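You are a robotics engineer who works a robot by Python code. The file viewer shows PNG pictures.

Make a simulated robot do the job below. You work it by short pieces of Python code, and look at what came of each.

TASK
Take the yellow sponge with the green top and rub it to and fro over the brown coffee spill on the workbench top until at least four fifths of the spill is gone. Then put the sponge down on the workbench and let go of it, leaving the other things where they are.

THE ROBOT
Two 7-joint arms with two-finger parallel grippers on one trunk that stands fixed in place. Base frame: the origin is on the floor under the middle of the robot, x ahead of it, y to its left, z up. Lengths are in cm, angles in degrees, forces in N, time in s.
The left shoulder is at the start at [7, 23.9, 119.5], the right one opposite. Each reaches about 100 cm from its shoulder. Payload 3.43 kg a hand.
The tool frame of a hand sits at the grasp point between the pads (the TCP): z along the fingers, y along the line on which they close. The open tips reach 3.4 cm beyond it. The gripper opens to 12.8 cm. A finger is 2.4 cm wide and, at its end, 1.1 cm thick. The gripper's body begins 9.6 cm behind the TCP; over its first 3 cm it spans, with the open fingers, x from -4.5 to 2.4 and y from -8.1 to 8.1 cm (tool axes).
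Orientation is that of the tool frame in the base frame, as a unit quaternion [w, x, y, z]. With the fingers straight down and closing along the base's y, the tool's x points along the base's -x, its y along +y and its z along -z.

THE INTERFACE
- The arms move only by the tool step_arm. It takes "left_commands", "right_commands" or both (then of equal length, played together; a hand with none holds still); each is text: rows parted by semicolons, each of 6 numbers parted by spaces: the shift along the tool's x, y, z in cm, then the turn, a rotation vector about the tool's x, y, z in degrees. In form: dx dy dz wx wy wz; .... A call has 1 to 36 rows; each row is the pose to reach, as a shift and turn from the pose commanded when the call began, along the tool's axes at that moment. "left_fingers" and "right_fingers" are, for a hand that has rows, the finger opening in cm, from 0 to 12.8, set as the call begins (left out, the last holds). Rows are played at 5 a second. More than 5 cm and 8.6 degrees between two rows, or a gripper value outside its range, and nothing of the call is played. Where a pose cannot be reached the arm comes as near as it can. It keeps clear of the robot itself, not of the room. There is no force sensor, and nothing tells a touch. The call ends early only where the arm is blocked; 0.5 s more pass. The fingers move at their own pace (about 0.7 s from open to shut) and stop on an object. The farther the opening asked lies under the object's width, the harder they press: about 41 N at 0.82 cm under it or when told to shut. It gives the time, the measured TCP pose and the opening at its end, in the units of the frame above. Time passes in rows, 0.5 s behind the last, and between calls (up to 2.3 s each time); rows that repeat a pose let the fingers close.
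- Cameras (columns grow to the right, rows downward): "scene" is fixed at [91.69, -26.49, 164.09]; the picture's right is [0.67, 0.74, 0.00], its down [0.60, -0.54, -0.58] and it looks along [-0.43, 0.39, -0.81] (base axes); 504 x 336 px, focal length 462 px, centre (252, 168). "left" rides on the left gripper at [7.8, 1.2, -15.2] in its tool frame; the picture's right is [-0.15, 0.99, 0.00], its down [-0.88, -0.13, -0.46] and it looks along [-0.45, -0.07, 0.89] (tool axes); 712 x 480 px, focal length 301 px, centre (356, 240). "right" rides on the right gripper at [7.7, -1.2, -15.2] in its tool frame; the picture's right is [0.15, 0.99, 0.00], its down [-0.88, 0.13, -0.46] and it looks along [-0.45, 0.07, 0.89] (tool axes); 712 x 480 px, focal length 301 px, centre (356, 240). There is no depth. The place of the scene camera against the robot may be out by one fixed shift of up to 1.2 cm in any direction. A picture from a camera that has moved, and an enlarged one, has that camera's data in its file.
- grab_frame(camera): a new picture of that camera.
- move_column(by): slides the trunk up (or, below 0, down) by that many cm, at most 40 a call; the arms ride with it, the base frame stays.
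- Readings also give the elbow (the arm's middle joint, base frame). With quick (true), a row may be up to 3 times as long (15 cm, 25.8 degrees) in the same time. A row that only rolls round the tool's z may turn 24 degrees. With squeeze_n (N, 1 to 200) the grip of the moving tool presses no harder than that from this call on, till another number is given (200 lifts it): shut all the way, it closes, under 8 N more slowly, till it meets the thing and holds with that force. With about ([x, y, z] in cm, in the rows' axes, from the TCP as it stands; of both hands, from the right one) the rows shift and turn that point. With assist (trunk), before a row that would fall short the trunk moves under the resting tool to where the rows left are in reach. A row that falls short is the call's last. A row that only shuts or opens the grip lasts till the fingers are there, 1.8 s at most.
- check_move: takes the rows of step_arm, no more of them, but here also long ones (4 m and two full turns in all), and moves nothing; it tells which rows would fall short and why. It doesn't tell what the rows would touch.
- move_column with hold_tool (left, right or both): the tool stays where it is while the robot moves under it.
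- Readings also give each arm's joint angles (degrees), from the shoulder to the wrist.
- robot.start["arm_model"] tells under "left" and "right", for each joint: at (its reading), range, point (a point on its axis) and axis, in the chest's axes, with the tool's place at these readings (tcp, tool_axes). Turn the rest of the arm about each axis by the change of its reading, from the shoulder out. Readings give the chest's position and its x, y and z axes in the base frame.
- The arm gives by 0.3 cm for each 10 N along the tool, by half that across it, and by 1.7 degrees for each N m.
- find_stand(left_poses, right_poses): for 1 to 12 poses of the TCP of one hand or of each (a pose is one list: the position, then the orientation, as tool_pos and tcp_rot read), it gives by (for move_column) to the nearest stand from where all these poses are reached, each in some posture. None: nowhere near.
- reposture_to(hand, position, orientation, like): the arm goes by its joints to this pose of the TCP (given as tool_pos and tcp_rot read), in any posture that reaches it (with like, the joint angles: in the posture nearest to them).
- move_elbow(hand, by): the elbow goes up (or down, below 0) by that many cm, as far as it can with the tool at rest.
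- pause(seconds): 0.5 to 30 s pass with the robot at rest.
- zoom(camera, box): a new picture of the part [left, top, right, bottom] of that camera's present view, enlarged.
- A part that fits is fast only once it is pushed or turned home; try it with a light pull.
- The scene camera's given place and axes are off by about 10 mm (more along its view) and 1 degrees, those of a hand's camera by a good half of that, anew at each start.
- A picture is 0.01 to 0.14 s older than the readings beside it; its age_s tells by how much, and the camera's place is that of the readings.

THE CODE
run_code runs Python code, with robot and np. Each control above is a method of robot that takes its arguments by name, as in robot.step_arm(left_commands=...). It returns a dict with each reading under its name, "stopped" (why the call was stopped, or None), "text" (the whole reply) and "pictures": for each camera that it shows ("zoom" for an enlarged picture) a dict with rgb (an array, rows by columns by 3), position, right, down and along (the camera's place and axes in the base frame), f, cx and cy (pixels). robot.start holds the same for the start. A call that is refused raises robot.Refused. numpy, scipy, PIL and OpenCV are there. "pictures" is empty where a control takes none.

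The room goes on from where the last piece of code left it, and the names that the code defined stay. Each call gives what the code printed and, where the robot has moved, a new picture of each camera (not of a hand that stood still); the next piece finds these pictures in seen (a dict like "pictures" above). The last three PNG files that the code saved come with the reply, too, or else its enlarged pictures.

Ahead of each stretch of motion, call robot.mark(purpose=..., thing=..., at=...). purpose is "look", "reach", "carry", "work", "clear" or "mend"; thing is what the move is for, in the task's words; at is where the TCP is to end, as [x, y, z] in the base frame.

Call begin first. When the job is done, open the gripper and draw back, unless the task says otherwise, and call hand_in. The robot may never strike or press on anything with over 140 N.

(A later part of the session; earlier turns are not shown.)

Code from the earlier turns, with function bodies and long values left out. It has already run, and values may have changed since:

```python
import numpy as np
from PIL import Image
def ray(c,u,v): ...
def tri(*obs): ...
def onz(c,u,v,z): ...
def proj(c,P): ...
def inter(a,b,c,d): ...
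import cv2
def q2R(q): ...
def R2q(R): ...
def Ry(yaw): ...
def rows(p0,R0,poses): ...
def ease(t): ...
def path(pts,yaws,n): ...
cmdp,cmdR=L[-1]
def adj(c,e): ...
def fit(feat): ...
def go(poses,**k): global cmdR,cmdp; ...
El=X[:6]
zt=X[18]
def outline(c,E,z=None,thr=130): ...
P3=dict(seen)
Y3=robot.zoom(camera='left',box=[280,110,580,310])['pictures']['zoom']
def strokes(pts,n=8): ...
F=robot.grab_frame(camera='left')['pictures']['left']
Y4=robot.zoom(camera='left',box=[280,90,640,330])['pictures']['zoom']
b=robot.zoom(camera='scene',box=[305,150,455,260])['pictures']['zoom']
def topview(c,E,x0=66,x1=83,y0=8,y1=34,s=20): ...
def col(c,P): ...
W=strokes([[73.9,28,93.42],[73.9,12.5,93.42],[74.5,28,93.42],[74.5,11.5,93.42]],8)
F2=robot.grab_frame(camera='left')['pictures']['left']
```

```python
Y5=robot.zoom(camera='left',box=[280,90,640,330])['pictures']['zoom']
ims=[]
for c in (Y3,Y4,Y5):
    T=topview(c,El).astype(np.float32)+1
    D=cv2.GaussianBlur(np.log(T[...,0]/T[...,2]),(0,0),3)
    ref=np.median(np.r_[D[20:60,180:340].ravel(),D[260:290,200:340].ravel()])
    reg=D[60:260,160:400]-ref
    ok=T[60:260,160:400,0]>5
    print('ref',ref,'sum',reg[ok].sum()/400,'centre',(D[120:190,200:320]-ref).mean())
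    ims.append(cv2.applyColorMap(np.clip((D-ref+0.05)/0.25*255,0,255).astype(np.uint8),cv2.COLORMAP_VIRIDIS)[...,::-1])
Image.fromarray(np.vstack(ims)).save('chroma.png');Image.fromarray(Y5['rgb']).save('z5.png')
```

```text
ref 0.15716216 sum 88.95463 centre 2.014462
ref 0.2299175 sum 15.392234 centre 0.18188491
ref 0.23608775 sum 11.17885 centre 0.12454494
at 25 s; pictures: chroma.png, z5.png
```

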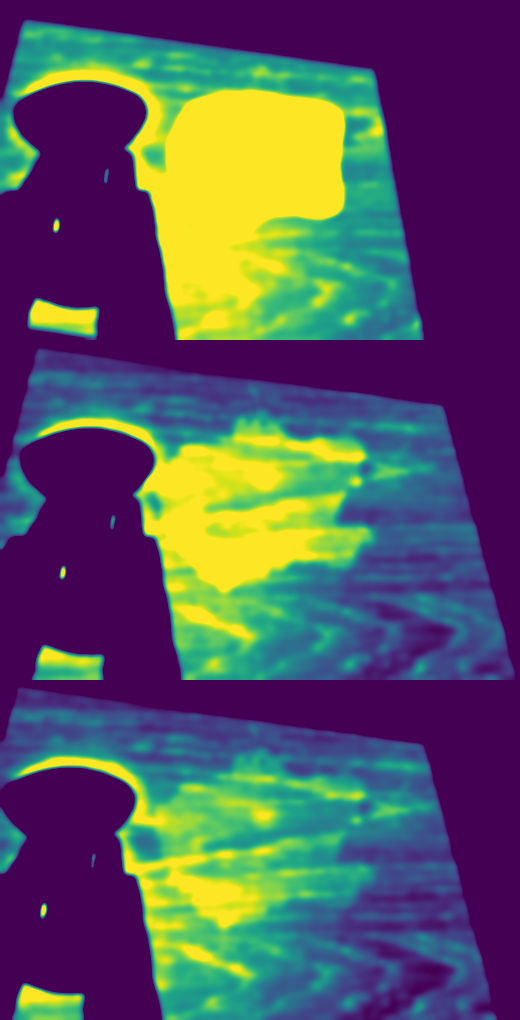

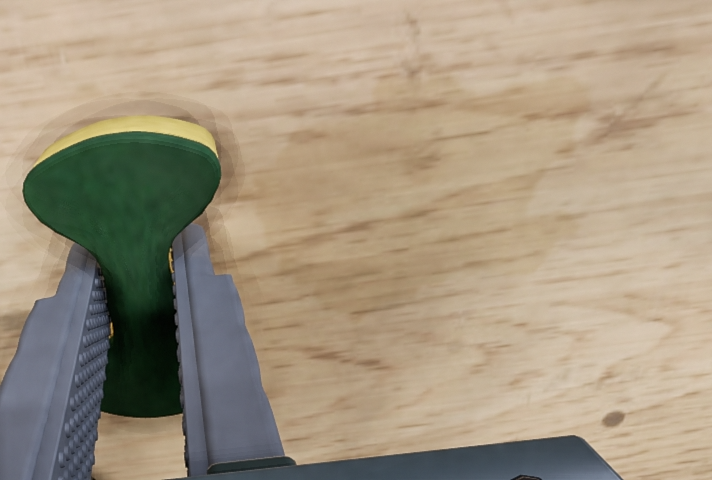

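```python
robot.mark(purpose='clear',thing='yellow sponge with the green top',at=[62,17,112])
r=go([([74.5,11.5,93.85],Ry(0))],left_fingers=9.5)
if r['left_opening']<8.5:
    r=robot.pause(seconds=0.5);print(r['left_opening'])
if r['left_opening']>8.5:
    r=go(path([cmdp,[74.3,11.55,98.5],[70.5,13.3,106],[62,17,112]],[0,0,0,0],11))
```

```text
{'stopped': None, 't': 26.5, 'left_tool_pos': [74.41, 11.52, 93.96], 'left_tcp_rot': [0.0, 0.0, 1.0, 0.001], 'left_opening': 9.44, 'left_joint angles': [90.1, 18.1, -94.2, 65.6, -88.5, 86.0, -132.5]}
{'stopped': None, 't': 29.1, 'left_tool_pos': [61.85, 17.03, 112.1], 'left_tcp_rot': [0.001, 0.0, 1.0, 0.001], 'left_opening': 9.44, 'left_joint angles': [105.1, 33.7, -88.0, 95.0, -76.9, 98.9, -117.5]}
at 29 s; pictures: scene, left
```

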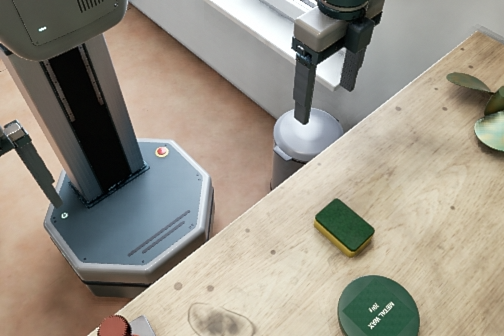

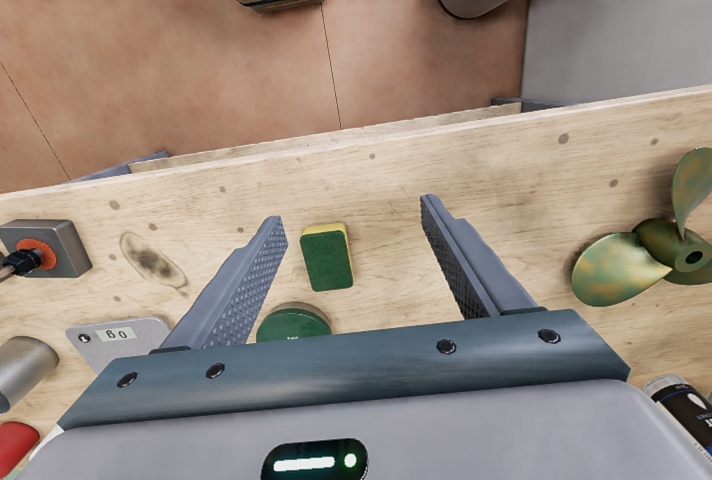

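```python
a=robot.zoom(camera='scene',box=[300,150,450,265])
b=robot.zoom(camera='left',box=[285,195,450,305])
```

```text
at 29 s; pictures: 040_zoom.png, 041_zoom.png
```

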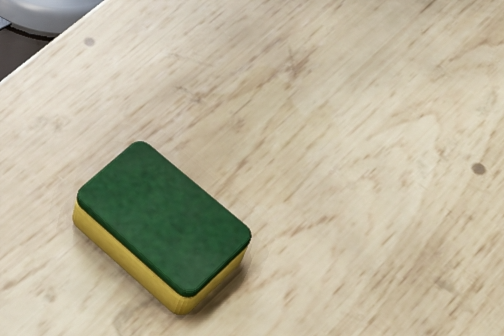

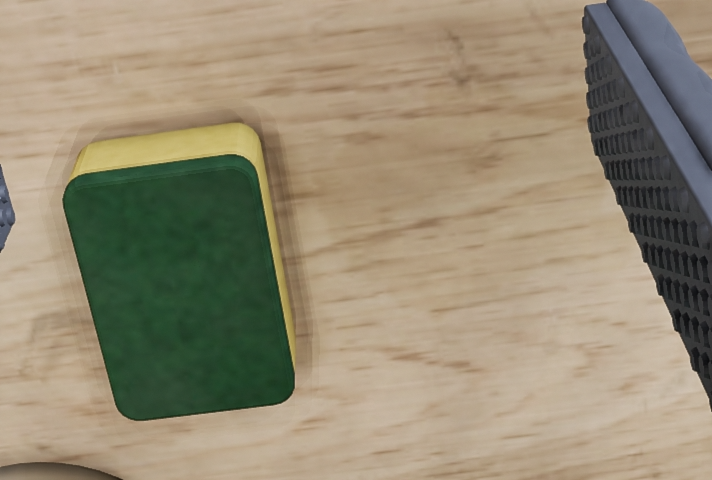

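Request:
hand_in()

```text
Handed in.
```

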